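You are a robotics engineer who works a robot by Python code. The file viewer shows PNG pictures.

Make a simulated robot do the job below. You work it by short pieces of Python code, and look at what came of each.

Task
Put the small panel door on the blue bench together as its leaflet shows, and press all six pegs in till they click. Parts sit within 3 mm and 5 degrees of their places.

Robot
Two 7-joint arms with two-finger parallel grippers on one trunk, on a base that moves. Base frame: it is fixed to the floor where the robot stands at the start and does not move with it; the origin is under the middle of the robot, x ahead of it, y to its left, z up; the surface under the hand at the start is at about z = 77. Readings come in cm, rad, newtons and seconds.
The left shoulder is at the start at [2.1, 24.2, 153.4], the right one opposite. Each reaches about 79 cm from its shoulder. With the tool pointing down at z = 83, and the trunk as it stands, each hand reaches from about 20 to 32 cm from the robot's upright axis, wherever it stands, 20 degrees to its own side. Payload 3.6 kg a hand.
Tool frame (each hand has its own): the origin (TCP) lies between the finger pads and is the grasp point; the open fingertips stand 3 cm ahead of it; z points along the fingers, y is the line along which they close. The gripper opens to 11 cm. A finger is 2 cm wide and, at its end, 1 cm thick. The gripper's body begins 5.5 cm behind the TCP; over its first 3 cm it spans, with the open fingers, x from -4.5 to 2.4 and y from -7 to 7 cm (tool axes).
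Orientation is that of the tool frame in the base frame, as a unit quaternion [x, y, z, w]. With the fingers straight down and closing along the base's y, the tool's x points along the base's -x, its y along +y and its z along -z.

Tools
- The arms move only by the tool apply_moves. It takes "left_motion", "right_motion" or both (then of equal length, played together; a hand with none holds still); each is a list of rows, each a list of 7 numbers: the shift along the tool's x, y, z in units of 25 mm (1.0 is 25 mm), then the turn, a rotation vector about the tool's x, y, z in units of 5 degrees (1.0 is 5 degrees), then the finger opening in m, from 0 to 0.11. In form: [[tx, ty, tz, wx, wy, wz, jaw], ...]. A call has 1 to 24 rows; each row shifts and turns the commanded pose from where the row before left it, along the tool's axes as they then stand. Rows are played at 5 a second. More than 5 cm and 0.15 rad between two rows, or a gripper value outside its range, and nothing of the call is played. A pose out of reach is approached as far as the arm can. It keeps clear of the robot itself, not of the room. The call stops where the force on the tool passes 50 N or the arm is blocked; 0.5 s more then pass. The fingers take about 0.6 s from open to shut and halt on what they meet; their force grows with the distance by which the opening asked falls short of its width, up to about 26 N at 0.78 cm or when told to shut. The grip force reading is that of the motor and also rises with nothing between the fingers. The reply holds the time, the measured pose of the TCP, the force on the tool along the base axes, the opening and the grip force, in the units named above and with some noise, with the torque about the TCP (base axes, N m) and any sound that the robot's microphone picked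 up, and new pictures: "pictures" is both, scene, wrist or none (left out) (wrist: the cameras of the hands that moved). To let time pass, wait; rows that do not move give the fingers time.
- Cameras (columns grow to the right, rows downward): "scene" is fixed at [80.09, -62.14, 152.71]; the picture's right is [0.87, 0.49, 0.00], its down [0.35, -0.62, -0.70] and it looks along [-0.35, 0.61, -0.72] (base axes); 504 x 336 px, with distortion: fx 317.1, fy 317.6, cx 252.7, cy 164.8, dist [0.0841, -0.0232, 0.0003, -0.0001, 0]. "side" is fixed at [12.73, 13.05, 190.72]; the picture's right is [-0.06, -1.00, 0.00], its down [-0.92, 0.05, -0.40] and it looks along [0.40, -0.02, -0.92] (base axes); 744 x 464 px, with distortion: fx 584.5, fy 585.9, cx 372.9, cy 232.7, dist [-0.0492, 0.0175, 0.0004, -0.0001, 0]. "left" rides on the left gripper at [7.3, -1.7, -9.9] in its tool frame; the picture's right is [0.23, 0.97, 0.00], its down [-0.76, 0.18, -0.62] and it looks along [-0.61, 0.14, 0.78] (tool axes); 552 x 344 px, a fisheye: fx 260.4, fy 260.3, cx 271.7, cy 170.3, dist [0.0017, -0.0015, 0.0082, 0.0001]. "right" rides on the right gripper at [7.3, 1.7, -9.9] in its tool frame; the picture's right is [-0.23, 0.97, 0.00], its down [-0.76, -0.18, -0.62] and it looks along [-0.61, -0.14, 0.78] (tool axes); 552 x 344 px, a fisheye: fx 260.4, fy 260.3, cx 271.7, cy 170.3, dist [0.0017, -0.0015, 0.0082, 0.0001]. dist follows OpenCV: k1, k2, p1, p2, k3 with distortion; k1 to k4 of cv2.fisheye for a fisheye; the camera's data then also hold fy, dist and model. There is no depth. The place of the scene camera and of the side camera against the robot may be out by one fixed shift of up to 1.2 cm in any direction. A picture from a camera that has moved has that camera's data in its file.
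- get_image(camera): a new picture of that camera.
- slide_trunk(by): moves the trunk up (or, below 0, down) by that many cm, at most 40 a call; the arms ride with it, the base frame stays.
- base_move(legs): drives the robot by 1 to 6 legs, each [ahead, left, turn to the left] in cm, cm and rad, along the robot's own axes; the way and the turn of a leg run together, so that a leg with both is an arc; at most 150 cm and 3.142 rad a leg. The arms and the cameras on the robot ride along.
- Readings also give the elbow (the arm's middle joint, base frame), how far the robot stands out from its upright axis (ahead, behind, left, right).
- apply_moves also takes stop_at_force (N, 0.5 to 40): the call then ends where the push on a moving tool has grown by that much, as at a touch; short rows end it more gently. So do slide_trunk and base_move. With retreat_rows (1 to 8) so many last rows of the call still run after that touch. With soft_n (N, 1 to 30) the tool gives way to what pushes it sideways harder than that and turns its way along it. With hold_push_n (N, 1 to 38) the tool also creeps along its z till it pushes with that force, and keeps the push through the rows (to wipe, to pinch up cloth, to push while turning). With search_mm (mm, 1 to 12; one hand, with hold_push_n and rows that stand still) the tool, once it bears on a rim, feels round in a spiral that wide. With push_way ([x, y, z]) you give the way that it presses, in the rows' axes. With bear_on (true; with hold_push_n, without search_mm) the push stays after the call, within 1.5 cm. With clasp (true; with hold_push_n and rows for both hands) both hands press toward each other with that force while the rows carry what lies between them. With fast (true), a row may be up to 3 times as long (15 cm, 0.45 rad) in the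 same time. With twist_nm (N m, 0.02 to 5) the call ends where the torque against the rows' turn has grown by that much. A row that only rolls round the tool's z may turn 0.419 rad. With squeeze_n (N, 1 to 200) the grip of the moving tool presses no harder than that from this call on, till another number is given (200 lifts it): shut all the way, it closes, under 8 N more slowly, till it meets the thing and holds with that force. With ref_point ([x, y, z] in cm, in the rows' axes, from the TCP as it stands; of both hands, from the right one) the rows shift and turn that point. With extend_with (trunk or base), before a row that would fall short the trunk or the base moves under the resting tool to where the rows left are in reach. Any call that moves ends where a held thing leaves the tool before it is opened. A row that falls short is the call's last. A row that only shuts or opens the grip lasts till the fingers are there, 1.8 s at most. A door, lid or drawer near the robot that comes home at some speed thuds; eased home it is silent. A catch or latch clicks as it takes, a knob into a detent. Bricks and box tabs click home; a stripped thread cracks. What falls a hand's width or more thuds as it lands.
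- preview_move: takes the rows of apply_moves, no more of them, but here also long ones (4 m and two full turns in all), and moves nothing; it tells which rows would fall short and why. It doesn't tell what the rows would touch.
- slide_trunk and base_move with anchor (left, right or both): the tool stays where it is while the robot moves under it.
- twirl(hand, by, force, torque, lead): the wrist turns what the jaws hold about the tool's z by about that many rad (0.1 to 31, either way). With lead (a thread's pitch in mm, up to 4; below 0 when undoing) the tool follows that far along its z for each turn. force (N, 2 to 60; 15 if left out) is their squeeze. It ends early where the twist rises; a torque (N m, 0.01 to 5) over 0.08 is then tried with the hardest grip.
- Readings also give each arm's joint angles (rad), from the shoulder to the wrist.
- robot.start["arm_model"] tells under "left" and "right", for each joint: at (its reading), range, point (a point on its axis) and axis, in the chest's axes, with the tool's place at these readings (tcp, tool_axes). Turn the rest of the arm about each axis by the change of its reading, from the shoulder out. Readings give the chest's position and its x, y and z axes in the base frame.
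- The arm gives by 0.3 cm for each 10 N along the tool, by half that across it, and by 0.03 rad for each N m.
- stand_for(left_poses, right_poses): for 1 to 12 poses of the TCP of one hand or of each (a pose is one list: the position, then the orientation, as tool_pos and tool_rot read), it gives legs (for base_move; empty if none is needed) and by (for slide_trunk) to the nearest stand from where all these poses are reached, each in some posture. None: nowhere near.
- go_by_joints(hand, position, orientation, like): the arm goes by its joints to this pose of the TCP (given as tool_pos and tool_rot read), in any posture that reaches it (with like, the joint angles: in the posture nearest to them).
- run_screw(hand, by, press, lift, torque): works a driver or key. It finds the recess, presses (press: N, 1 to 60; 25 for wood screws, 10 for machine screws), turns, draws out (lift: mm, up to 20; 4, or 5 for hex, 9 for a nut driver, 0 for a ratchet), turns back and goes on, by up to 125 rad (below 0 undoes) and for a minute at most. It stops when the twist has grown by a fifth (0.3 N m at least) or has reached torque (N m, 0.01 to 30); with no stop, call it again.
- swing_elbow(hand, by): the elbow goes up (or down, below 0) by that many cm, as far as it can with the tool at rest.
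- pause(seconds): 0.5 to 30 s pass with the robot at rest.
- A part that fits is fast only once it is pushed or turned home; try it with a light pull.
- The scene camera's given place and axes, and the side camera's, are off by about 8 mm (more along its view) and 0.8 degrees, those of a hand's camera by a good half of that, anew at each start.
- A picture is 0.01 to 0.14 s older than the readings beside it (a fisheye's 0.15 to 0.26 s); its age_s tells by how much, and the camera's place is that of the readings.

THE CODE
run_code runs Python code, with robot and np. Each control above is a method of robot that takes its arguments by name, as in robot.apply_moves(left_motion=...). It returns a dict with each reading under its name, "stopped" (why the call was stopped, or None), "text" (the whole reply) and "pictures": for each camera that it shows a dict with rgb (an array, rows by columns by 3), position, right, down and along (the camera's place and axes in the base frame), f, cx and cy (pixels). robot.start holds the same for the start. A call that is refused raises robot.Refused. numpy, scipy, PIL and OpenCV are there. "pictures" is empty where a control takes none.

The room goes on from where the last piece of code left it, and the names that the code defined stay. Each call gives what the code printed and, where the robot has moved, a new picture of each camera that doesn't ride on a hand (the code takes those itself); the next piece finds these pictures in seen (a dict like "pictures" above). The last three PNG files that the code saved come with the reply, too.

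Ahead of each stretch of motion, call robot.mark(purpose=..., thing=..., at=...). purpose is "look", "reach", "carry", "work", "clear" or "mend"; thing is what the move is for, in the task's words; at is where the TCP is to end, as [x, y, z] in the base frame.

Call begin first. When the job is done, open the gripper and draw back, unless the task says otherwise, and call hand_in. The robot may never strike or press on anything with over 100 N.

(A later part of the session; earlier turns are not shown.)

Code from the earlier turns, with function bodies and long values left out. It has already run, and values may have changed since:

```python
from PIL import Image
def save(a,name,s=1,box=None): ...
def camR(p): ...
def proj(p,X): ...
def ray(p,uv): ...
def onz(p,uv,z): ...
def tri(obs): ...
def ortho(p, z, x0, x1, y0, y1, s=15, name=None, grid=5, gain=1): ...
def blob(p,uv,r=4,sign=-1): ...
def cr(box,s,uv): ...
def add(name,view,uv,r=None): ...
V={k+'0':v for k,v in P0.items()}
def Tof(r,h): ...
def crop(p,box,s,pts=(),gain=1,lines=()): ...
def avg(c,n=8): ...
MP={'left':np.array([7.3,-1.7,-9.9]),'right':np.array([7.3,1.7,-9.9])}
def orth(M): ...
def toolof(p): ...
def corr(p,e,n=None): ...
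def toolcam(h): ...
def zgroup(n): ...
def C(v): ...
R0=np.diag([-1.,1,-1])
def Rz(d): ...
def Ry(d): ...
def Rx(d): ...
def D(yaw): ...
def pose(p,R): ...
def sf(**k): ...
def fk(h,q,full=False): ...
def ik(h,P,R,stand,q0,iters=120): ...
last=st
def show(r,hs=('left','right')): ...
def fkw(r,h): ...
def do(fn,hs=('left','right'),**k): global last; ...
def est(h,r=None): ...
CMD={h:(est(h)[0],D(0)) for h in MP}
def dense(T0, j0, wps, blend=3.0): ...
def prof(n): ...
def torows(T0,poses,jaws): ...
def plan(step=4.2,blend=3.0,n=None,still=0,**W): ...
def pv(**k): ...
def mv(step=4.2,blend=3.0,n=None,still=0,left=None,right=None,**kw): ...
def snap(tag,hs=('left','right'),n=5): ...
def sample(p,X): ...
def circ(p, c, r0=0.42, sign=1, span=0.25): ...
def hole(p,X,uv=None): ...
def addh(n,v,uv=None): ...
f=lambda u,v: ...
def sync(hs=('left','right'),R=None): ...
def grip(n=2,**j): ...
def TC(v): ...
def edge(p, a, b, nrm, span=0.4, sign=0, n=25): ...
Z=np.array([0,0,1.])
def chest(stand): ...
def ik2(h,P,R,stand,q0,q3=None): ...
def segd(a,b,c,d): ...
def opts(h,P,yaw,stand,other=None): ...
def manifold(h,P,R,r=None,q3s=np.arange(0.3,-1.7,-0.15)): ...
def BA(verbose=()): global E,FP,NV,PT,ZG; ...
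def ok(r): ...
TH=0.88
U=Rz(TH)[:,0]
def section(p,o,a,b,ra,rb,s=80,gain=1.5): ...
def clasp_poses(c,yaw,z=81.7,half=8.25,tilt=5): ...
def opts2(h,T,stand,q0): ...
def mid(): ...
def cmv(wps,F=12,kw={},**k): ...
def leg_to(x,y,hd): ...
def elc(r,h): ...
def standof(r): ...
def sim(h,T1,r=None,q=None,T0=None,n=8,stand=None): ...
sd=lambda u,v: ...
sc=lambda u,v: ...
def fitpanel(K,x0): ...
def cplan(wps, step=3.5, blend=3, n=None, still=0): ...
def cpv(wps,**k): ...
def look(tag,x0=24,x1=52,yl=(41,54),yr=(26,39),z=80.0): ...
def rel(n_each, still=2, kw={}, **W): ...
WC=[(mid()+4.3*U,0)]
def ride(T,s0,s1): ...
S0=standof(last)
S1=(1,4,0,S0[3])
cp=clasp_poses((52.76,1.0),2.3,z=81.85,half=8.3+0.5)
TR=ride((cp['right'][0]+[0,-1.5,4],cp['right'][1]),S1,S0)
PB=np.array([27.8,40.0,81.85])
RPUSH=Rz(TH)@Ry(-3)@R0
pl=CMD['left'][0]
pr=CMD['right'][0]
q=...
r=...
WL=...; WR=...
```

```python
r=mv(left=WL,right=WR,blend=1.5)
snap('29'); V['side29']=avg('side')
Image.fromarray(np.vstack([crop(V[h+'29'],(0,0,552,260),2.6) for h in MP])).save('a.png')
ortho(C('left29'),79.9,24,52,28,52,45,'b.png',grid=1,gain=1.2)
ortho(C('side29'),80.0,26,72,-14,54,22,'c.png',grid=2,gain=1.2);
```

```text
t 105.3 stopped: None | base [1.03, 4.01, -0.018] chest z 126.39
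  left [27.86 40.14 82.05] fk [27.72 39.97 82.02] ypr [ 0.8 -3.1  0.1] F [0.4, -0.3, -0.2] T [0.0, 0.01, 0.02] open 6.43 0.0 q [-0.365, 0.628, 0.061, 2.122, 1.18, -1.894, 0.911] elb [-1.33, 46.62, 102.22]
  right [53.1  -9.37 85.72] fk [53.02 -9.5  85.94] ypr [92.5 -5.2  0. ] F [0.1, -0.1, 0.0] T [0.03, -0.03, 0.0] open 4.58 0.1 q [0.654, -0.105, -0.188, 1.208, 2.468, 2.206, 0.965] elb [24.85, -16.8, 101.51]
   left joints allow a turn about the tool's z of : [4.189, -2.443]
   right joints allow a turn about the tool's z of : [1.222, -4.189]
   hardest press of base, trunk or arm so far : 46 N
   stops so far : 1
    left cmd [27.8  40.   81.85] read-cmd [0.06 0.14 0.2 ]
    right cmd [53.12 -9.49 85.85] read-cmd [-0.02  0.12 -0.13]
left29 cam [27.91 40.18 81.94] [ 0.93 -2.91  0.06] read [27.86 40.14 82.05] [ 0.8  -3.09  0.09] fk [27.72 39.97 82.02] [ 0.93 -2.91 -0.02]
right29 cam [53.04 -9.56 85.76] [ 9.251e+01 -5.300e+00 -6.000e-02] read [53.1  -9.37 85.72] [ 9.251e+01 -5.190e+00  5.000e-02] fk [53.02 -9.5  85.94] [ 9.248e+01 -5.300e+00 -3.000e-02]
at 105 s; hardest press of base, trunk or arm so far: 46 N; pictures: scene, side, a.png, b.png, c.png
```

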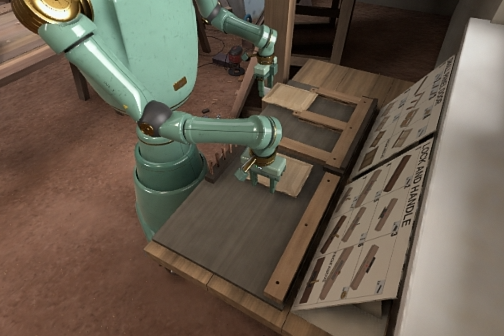

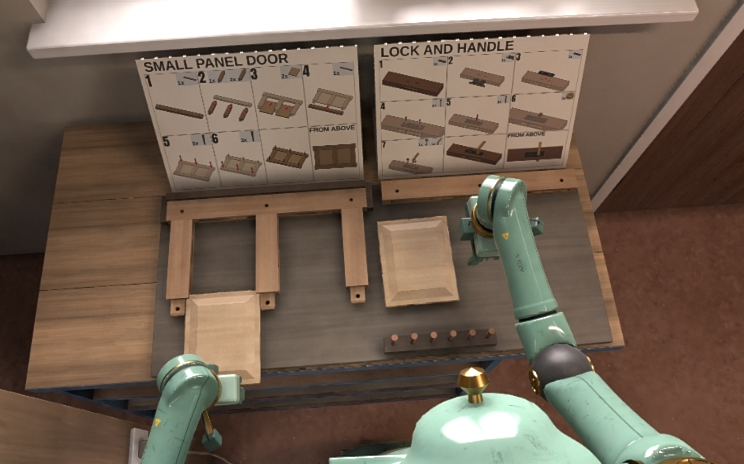

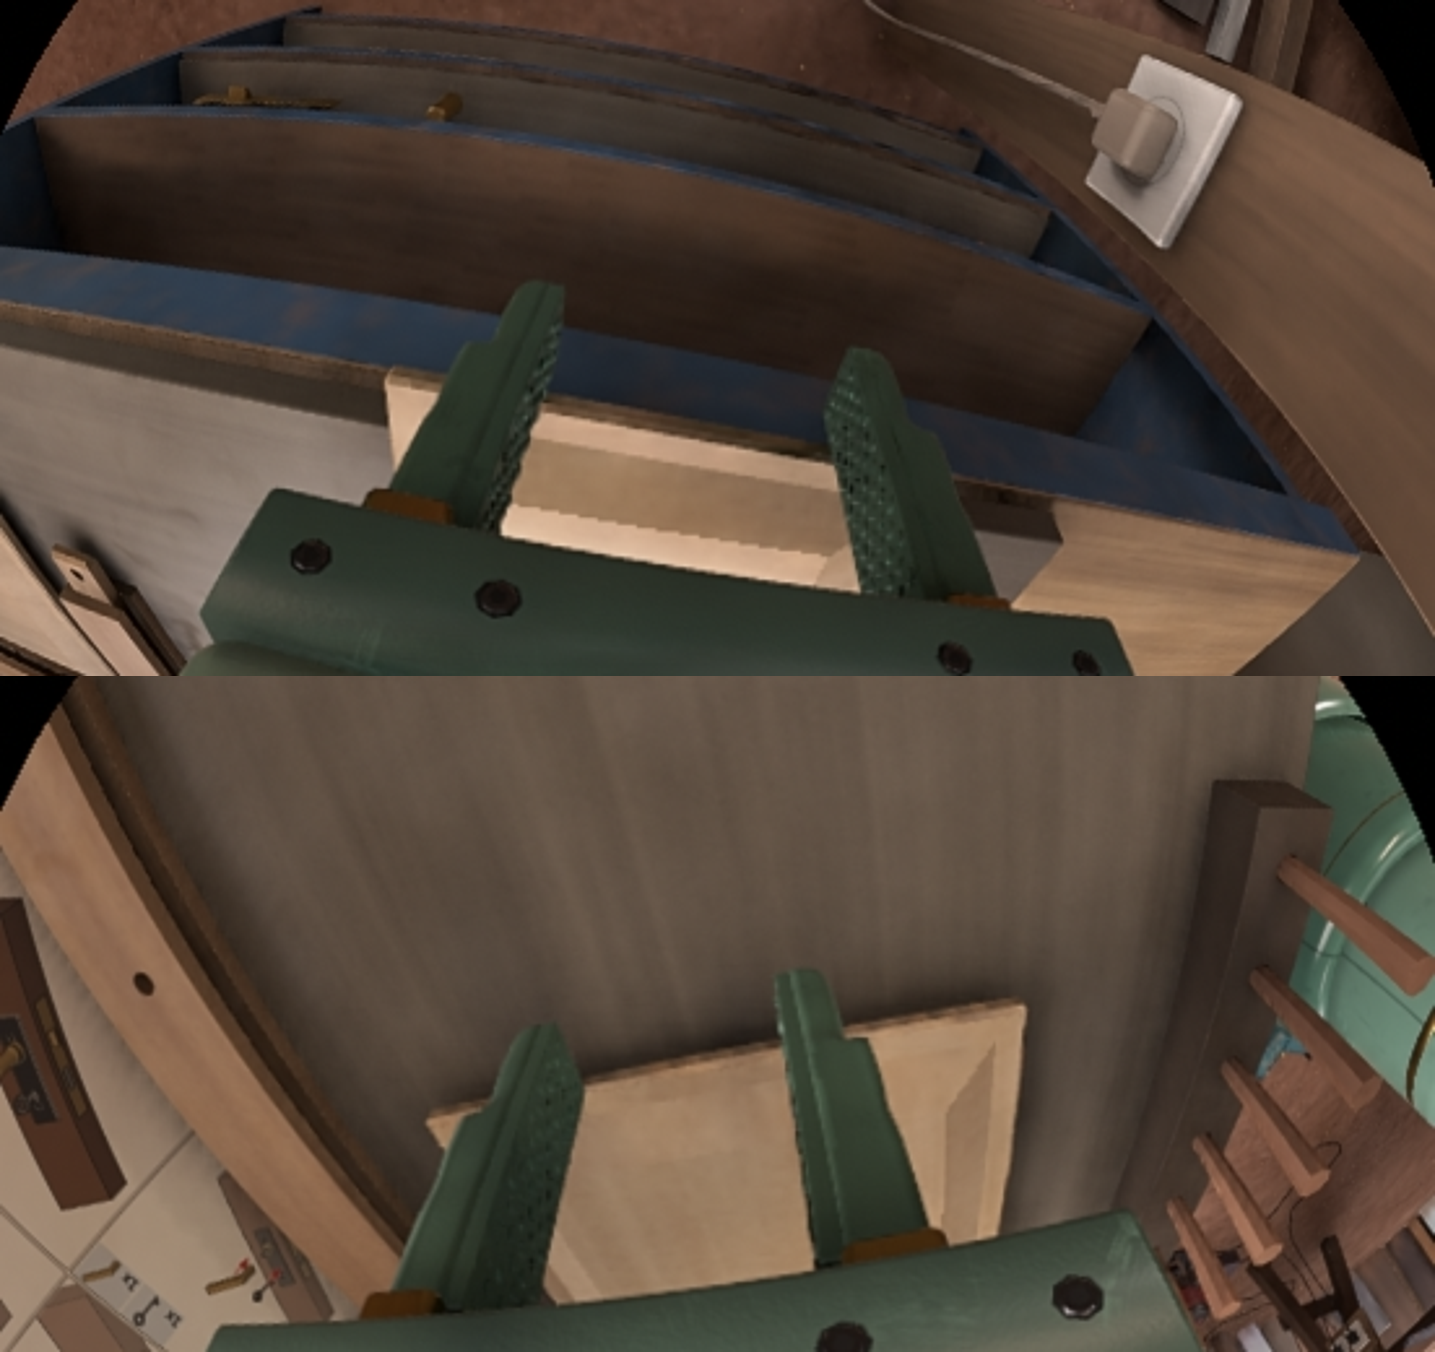

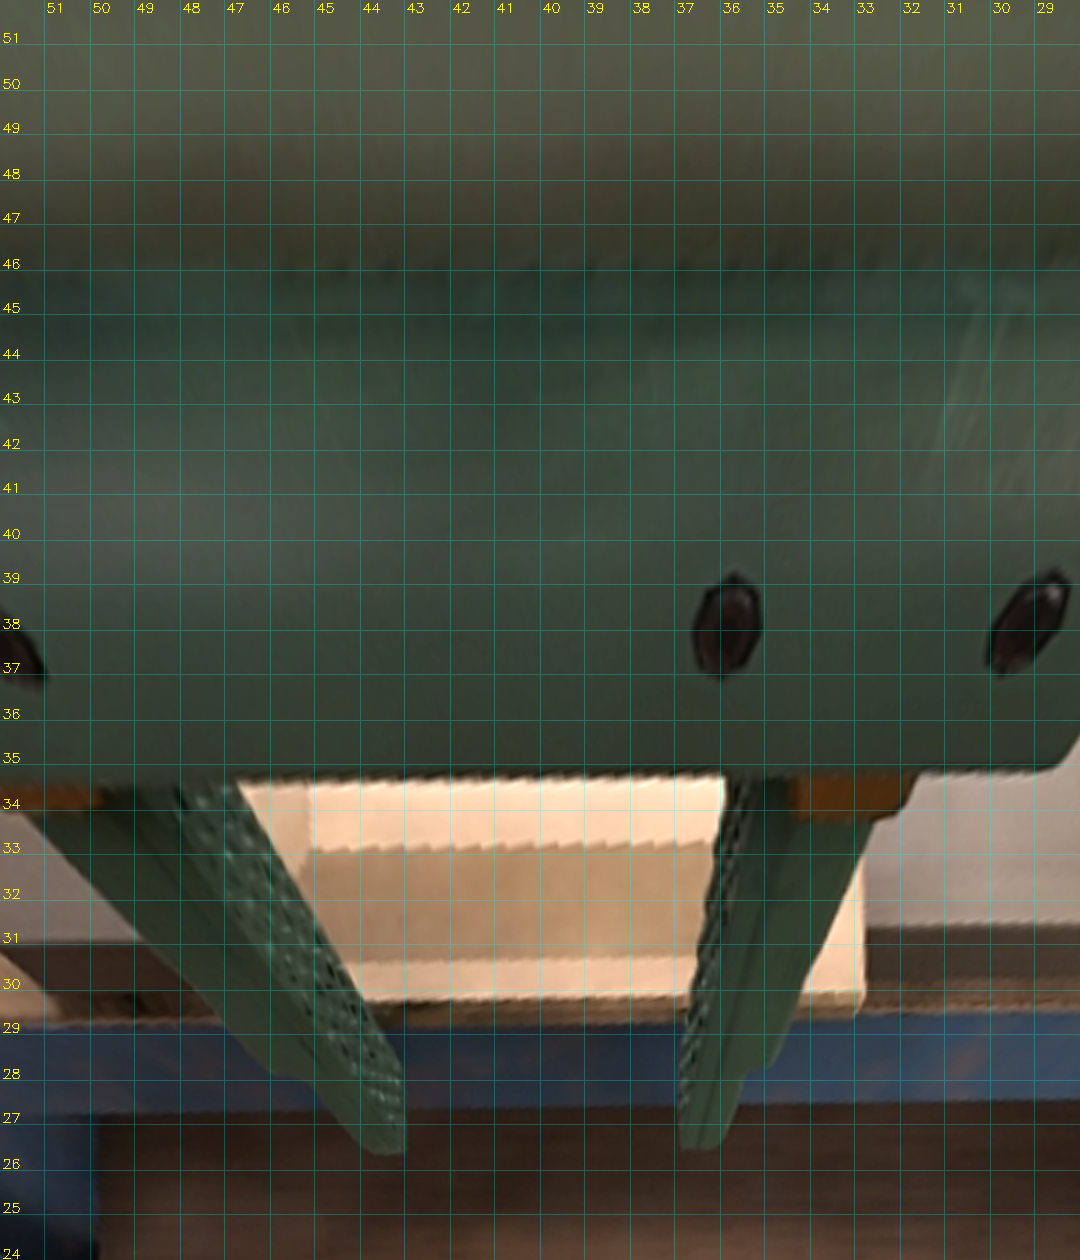

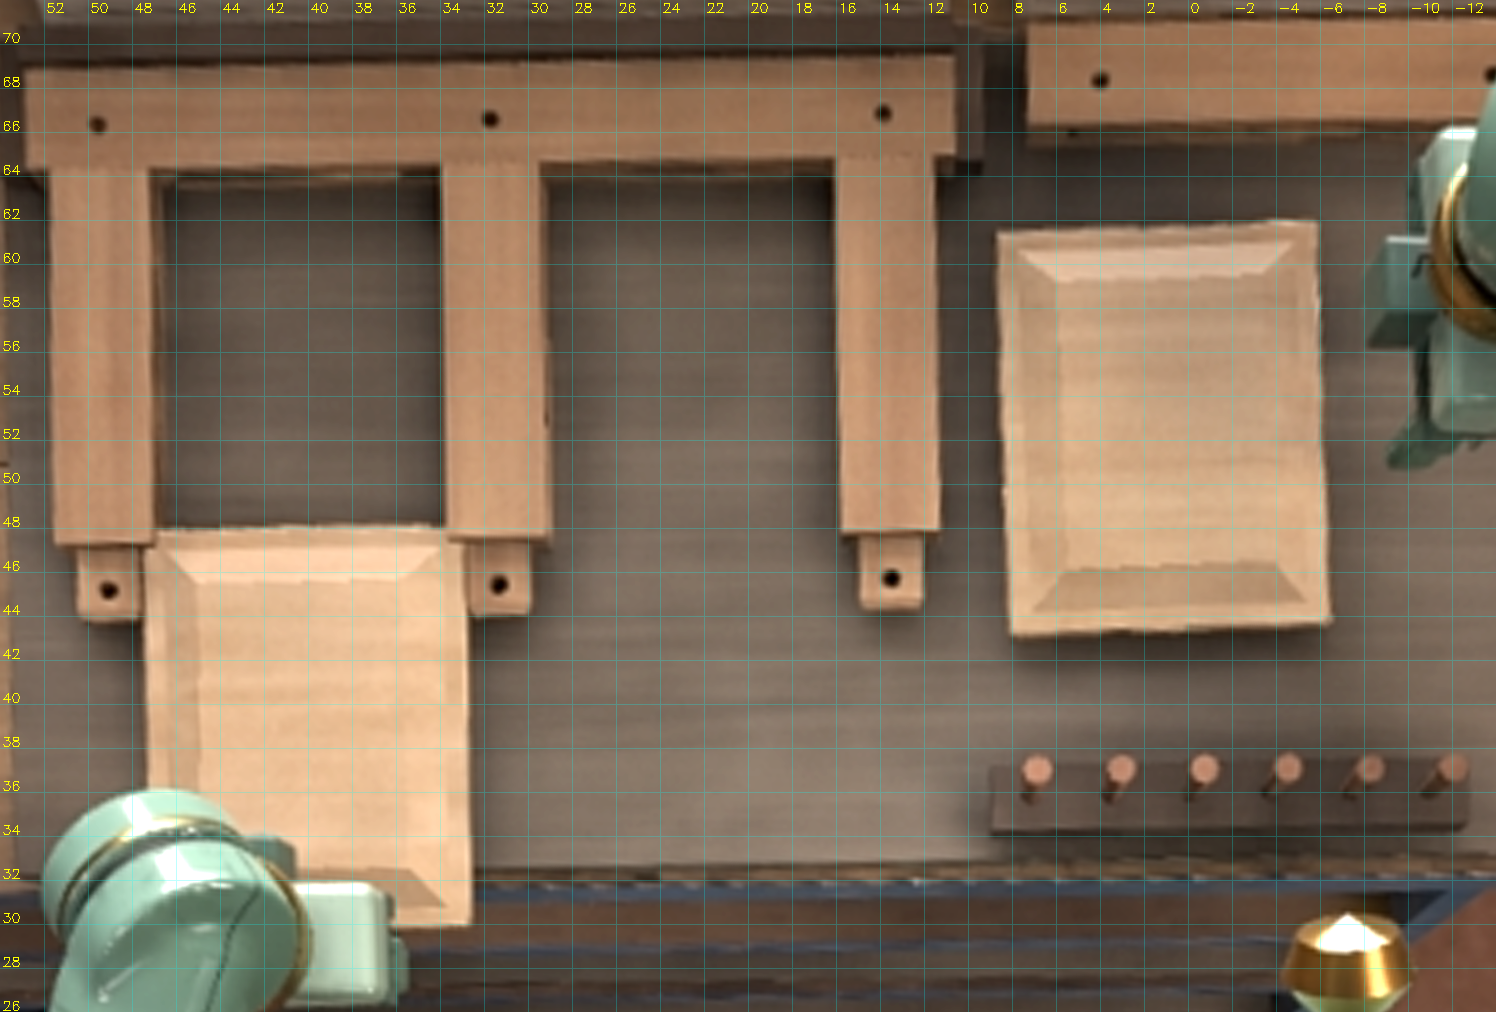

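```python
robot.mark(purpose='work',thing='first panel into the grooves',at=[45.5,40.3,81.9])
r=mv(left=[(CMD['left'][0]+16.6*U-0.05*Z,)],n=18,stop_at_force=8)
if ok(r): r=mv(left=[(CMD['left'][0]+2.0*U,)],n=10,stop_at_force=7)
snap('30',('left',)); V['side30']=avg('side')
Image.fromarray(crop(V['left30'],(0,0,552,260),2.6)).save('a.png')
ortho(C('left30'),80,38,54,26,54,50,'b.png',grid=1,gain=1.2);
```

```text
t 111.3 stopped: stopped in row 15 (left hand): the force on the tool changed by as much as was asked; the commanded pose now lies on the row's line, as far along as the tool got | base [1.04, 4.01, -0.018] chest z 126.32
  left [40.57 39.97 81.95] fk [40.56 40.19 81.88] ypr [ 0.8 -3.1  0.1] F [0.1, 0.9, 2.6] T [-0.03, 0.02, 0.02] open 6.42 0.1 q [0.129, 0.579, -0.122, 1.738, 1.232, -2.0, 0.89] elb [11.05, 44.57, 100.0]
   left joints allow a turn about the tool's z of : [4.014, -2.793]
   hardest press of base, trunk or arm so far : 46 N
   stops so far : 1
   stopped in row 15 (left hand) : the force on the tool changed by as much as was asked; the commanded pose now lies on the row's line, as far along as the tool got
    left cmd [40.57 39.97 81.95] read-cmd [0. 0. 0.]
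left30 cam [40.56 40.17 81.84] [ 0.93 -3.13  0.12] read [40.57 39.97 81.95] [ 0.8  -3.09  0.09] fk [40.56 40.19 81.88] [ 0.96 -3.06  0.07]
at 111 s; hardest press of base, trunk or arm so far: 46 N; pictures: scene, side, a.png, b.png
```

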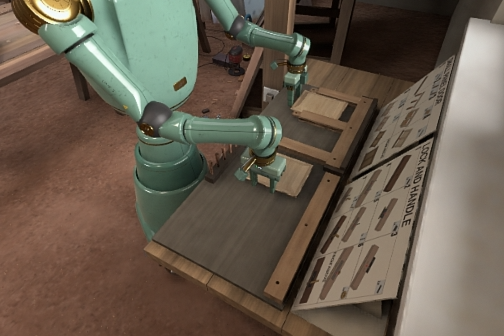

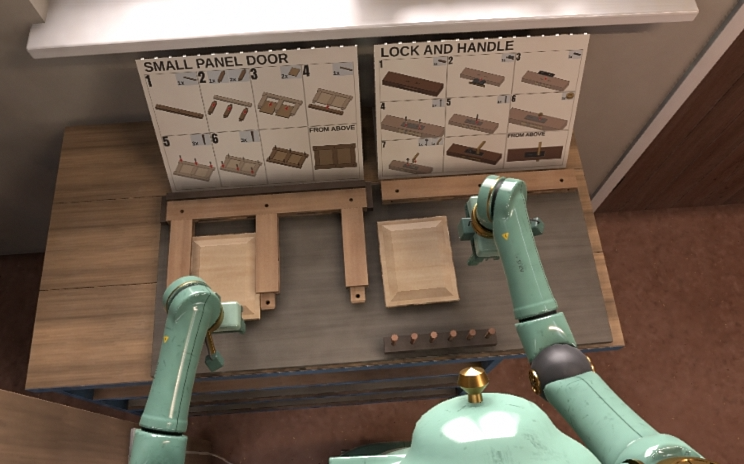

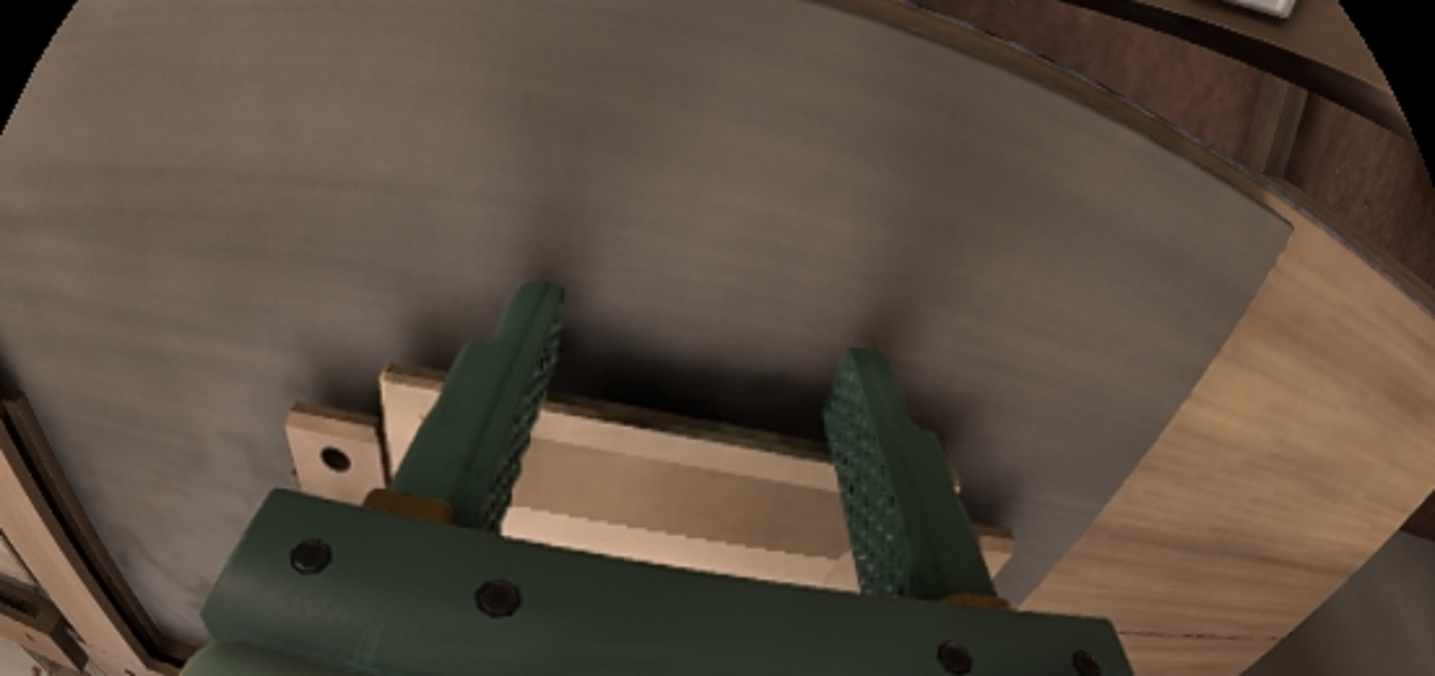

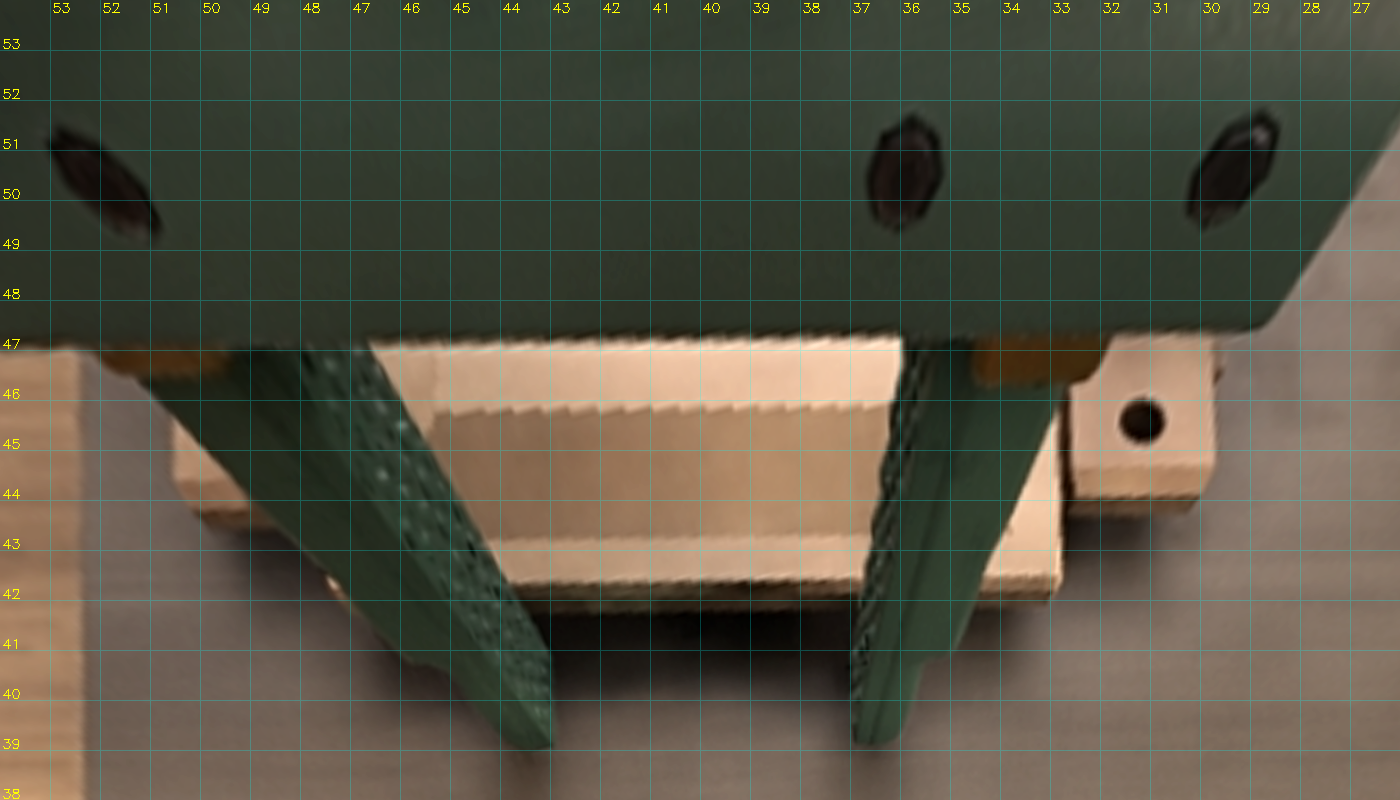

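```python
sync(('left',),R='keep'); p=CMD['left'][0]
r=mv(left=[(p+0.5*U+0.2*Z,),(p+3.8*U+0.2*Z,)],n=10,blend=0.3,still=2,stop_at_force=10)
if ok(r): r=mv(left=[(CMD['left'][0]+2.0*U,)],n=10,stop_at_force=8)
snap('31',('left',)); V['side31']=avg('side')
ortho(C('left31'),80,38,54,26,54,50,'b.png',grid=1,gain=1.2);
ortho(C('side31'),80.7,40,72,8,56,30,'c.png',grid=2,gain=1.2);
```

```text
t 113.8 stopped: None | base [1.03, 4.01, -0.018] chest z 126.32
  left [44.5  40.06 82.17] fk [44.3  40.15 82.15] ypr [ 0.8 -3.1  0.1] F [-1.6, -0.3, 2.3] T [0.02, 0.05, 0.03] open 6.43 0.1 q [0.269, 0.548, -0.168, 1.599, 1.222, -2.005, 0.855] elb [14.76, 43.73, 100.16]
   left_mean force : [-2.27, 0.14, 1.19]
   right_mean force : [-0.07, -0.05, -0.17]
   left joints allow a turn about the tool's z of : [3.84, -2.967]
   hardest press of base, trunk or arm so far : 46 N
   stops so far : 1
    left cmd [44.36 40.17 82.09] read-cmd [ 0.14 -0.11  0.08]
t 116.0 stopped: stopped in row 8 (left hand): the force on the tool changed by as much as was asked; the commanded pose now lies on the row's line, as far along as the tool got | base [1.04, 4.01, -0.018] chest z 126.31
  left [45.56 40.21 82.  ] fk [45.39 40.23 82.1 ] ypr [ 0.8 -2.9  0.1] F [-2.0, 0.4, -0.2] T [-0.01, 0.06, 0.02] open 6.43 0.2 q [0.309, 0.538, -0.18, 1.55, 1.213, -1.997, 0.84] elb [15.91, 43.02, 100.16]
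   left joints allow a turn about the tool's z of : [3.84, -2.967]
   hardest press of base, trunk or arm so far : 46 N
   stops so far : 1
   stopped in row 8 (left hand) : the force on the tool changed by as much as was asked; the commanded pose now lies on the row's line, as far along as the tool got
    left cmd [45.56 40.21 82.  ] read-cmd [0. 0. 0.]
left31 cam [45.57 40.3  82.17] [ 0.9  -2.91  0.16] read [45.56 40.21 82.  ] [ 0.8  -2.86  0.09] fk [45.39 40.23 82.1 ] [ 1.   -2.88  0.09]
at 116 s; hardest press of base, trunk or arm so far: 46 N; pictures: scene, side, b.png, c.png
```

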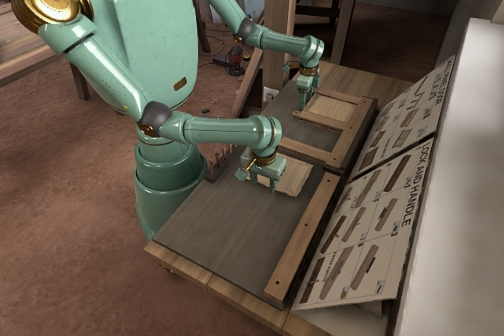

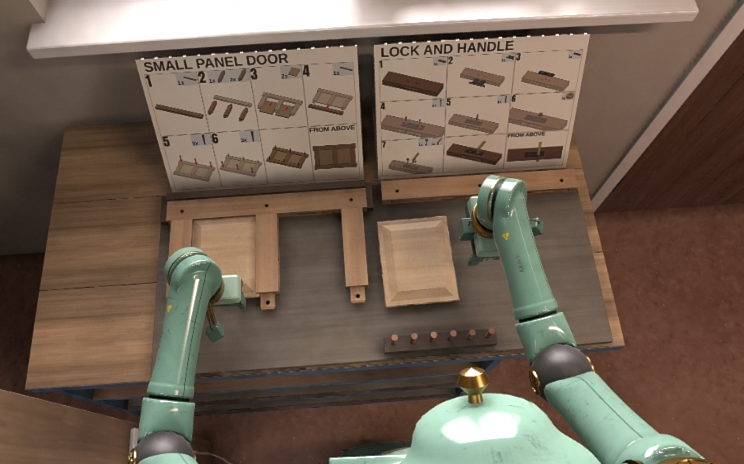

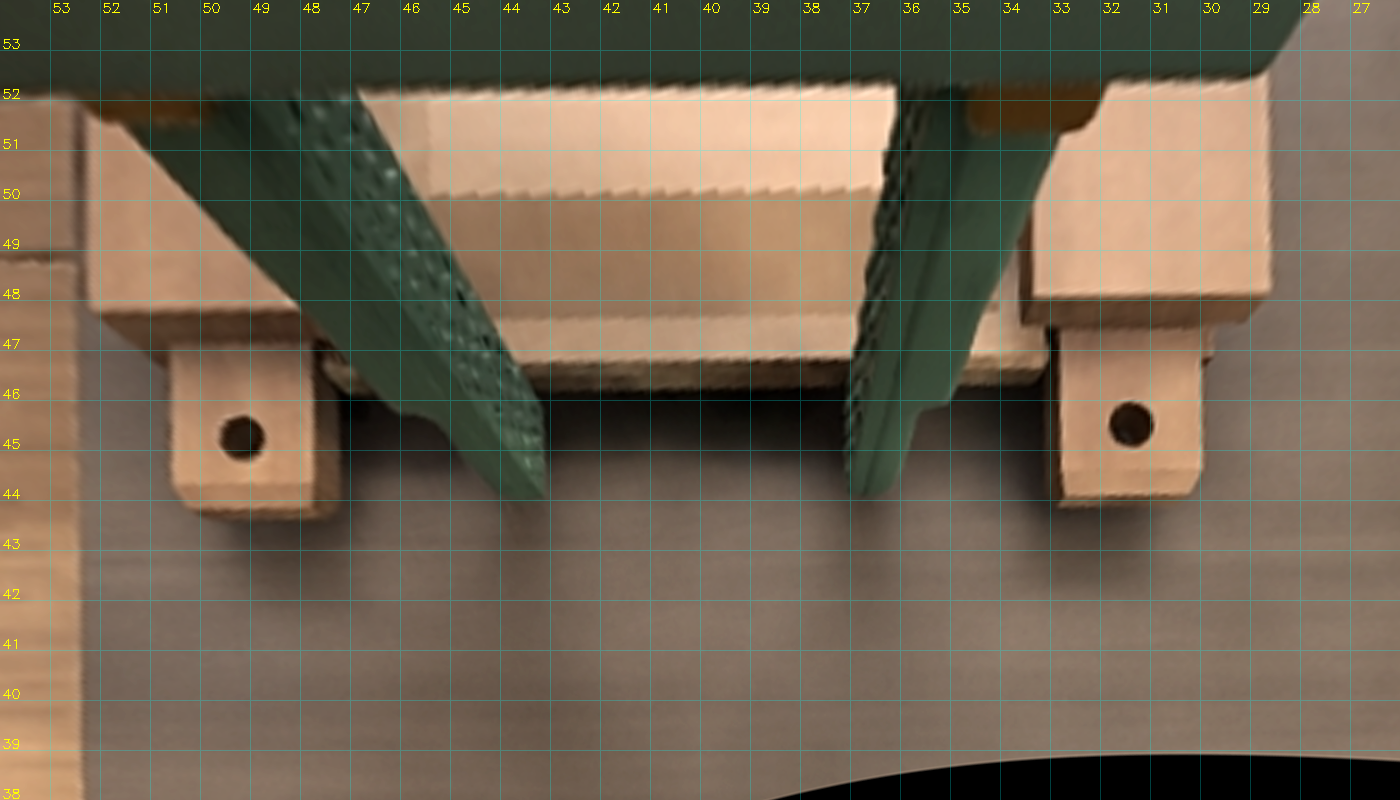

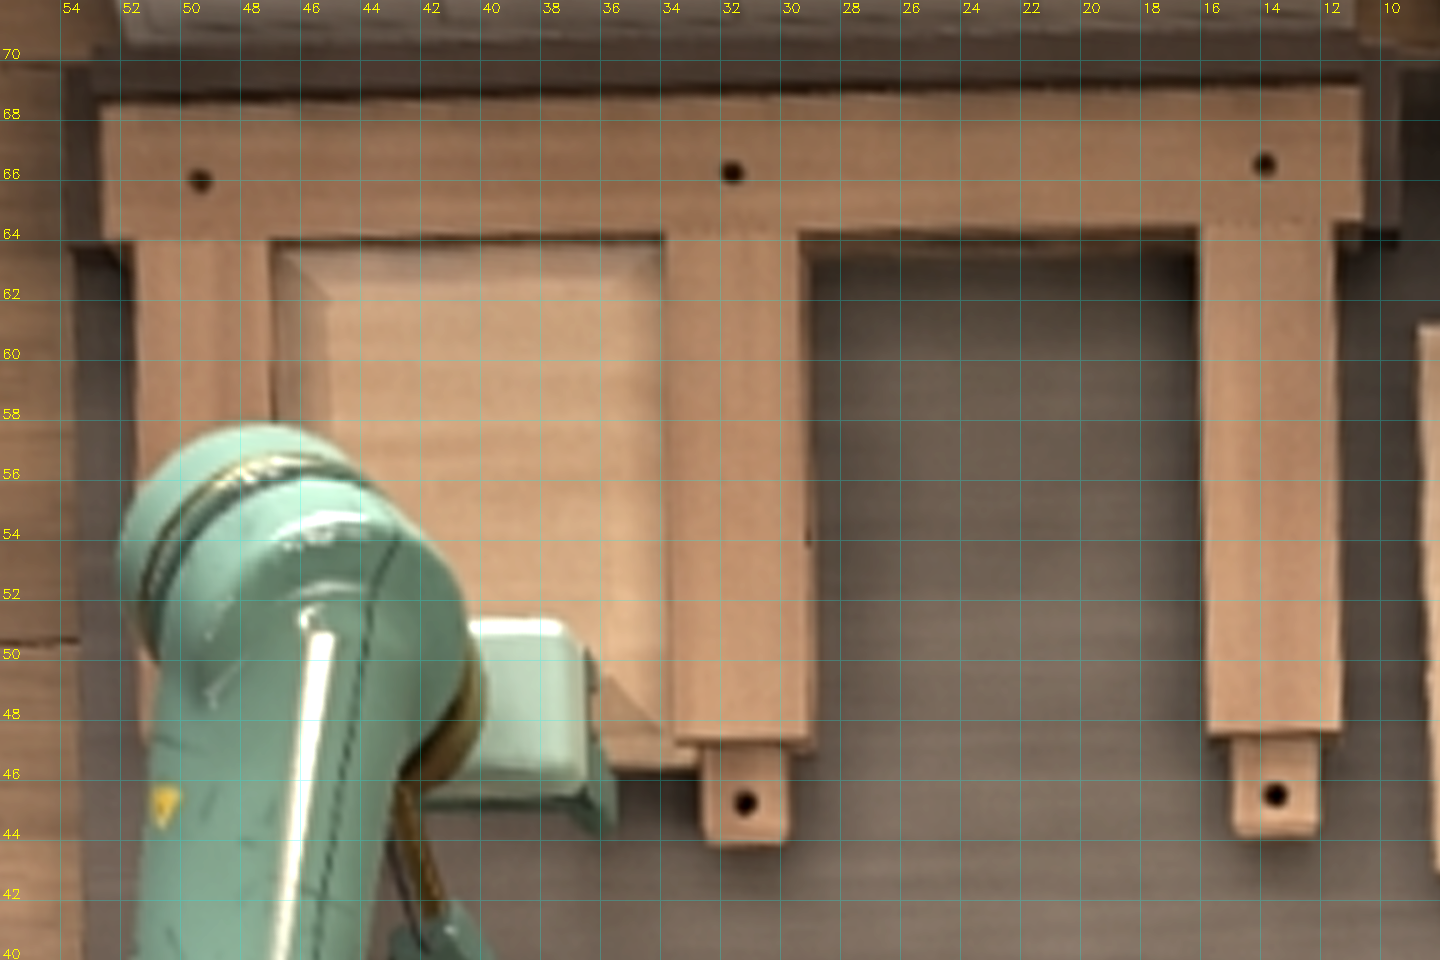

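```python
sync(('left',),R='keep')
cp=clasp_poses((52.72,1.03),2.3,z=81.95,half=8.3+0.35)
p=CMD['left'][0]
WL=[(p+[-0.8,0,0.3],),(p+[-0.5,-1,4],),(cp['left'][0]+[0,0.5,4],cp['left'][1],4.55),(cp['left'][0]+2.7*Z,)]
WR=[(cp['right'][0]+[0,-0.2,2.7],cp['right'][1])]
r=pv(left=WL,right=WR,blend=1.2)
if r['text'].startswith('every'):
    robot.mark(purpose='reach',thing='second panel',at=[float(x) for x in cp['left'][0]])
    r=mv(left=WL,right=WR,blend=1.2)
    look('32',42,66,(2,15),(-13,0),79.8)
    cf=clasp_poses((34.7,22.2),0.9,z=82.2)
    for S2 in [(-8,15,11,130.3),(-11,15,11,130.3)]:
        print(S2)
        for h in MP:
            Sa=standof(last)[:3]+(130.3,); T=(cp[h][0]+4*Z,cp[h][1]); q=sim(h,T,T0=(CMD[h][0]+4*Z,CMD[h][1]),stand=Sa)
            q=sim(h,cf[h],q=q,T0=ride(T,Sa,S2),stand=S2); print('  margin',round(q[1]+0.03+0.33*q[0],2))
    for h in MP:
        t,R=V[h+'32']['tool']; print(h,[(t+R@[sx,sy*2.75,2.3]).round(2) for sx in(-1,1) for sy in (-1,1)])
```

```text
rows 15
every row is in reach
t 119.4 stopped: None | base [1.03, 4.01, -0.018] chest z 126.28
  left [52.38  9.83 84.64] fk [52.3   9.8  84.81] ypr [-87.9  -4.7  -0.1] F [1.4, -0.7, -0.2] T [-0.02, 0.01, 0.0] open 4.57 0.0 q [0.782, 0.068, -0.737, 1.164, 1.203, -1.977, -0.229] elb [28.4, 27.71, 103.34]
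  right [53.06 -8.09 84.57] fk [53.03 -7.98 84.74] ypr [92.4 -5.2 -0.1] F [-0.1, 0.9, -1.0] T [0.01, -0.01, 0.05] open 4.58 0.1 q [0.651, -0.147, -0.173, 1.164, 2.461, 2.142, 1.002] elb [24.83, -15.82, 101.51]
   left joints allow a turn about the tool's z of : [2.793, -3.142]
   right joints allow a turn about the tool's z of : [1.047, -4.189]
   hardest press of base, trunk or arm so far : 46 N
   stops so far : 1
    left cmd [52.36  9.87 84.65] read-cmd [ 0.02 -0.04 -0.01]
    right cmd [53.08 -8.01 84.65] read-cmd [-0.02 -0.08 -0.08]
left32 cam [52.29 10.   84.65] [-8.791e+01 -4.670e+00  6.000e-02] read [52.38  9.83 84.64] [-87.89  -4.7   -0.09] fk [52.3   9.8  84.81] [-8.795e+01 -4.730e+00  1.000e-02]
right32 cam [53.02 -8.17 84.4 ] [ 9.234e+01 -5.040e+00 -9.000e-02] read [53.06 -8.09 84.57] [92.36 -5.18 -0.11] fk [53.03 -7.98 84.74] [ 9.246e+01 -5.260e+00 -2.000e-02]
(-8, 15, 11, 130.3)
left [ 0.78  0.04 -0.76  0.99  1.13 -1.8  -0.36] 0.0 [ 27.9  26.8 108.2] [ 25.5  23.3 -20.6]
left [ 0.61  0.14 -0.83  1.23  1.12 -1.81 -0.49] 0.0 [  8.8  45.1 104.6] [ 21.5  26.3 -24.4]
  margin 0.37
right [ 0.66 -0.18 -0.1   0.99  2.5   1.95  1.07] 0.01 [ 24.7 -14.6 106.6] [ 23.1 -18.2 -22.3]
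right [ 0.26 -0.22 -0.16  1.43  2.37  2.01  1.27] 0.0 [  8.1   1.  101.1] [ 12.6 -16.8 -28.5]
  margin -0.11
(-11, 15, 11, 130.3)
left [ 0.78  0.04 -0.76  0.99  1.13 -1.8  -0.36] 0.0 [ 27.9  26.8 108.2] [ 25.5  23.3 -20.6]
left [ 0.7   0.07 -0.83  1.05  1.11 -1.73 -0.58] 0.01 [  8.3  43.5 106.2] [ 23.6  24.3 -22.6]
  margin 0.33
right [ 0.66 -0.18 -0.1   0.99  2.5   1.95  1.07] 0.01 [ 24.7 -14.6 106.6] [ 23.1 -18.2 -22.3]
right [ 0.36 -0.23 -0.11  1.31  2.4   1.96  1.27] 0.0 [  7.9   1.5 102.1] [ 15.4 -16.9 -27.3]
  margin -0.08
left [array([49.63,  8.53, 82.52]), array([55.13,  8.73, 82.52]), array([49.56, 10.52, 82.35]), array([55.06, 10.72, 82.35])]
right [array([55.75, -6.72, 82.46]), array([50.25, -6.95, 82.45]), array([55.83, -8.71, 82.28]), array([50.34, -8.94, 82.27])]
at 119 s; hardest press of base, trunk or arm so far: 46 N; pictures: scene, side, a.png, b.png
```

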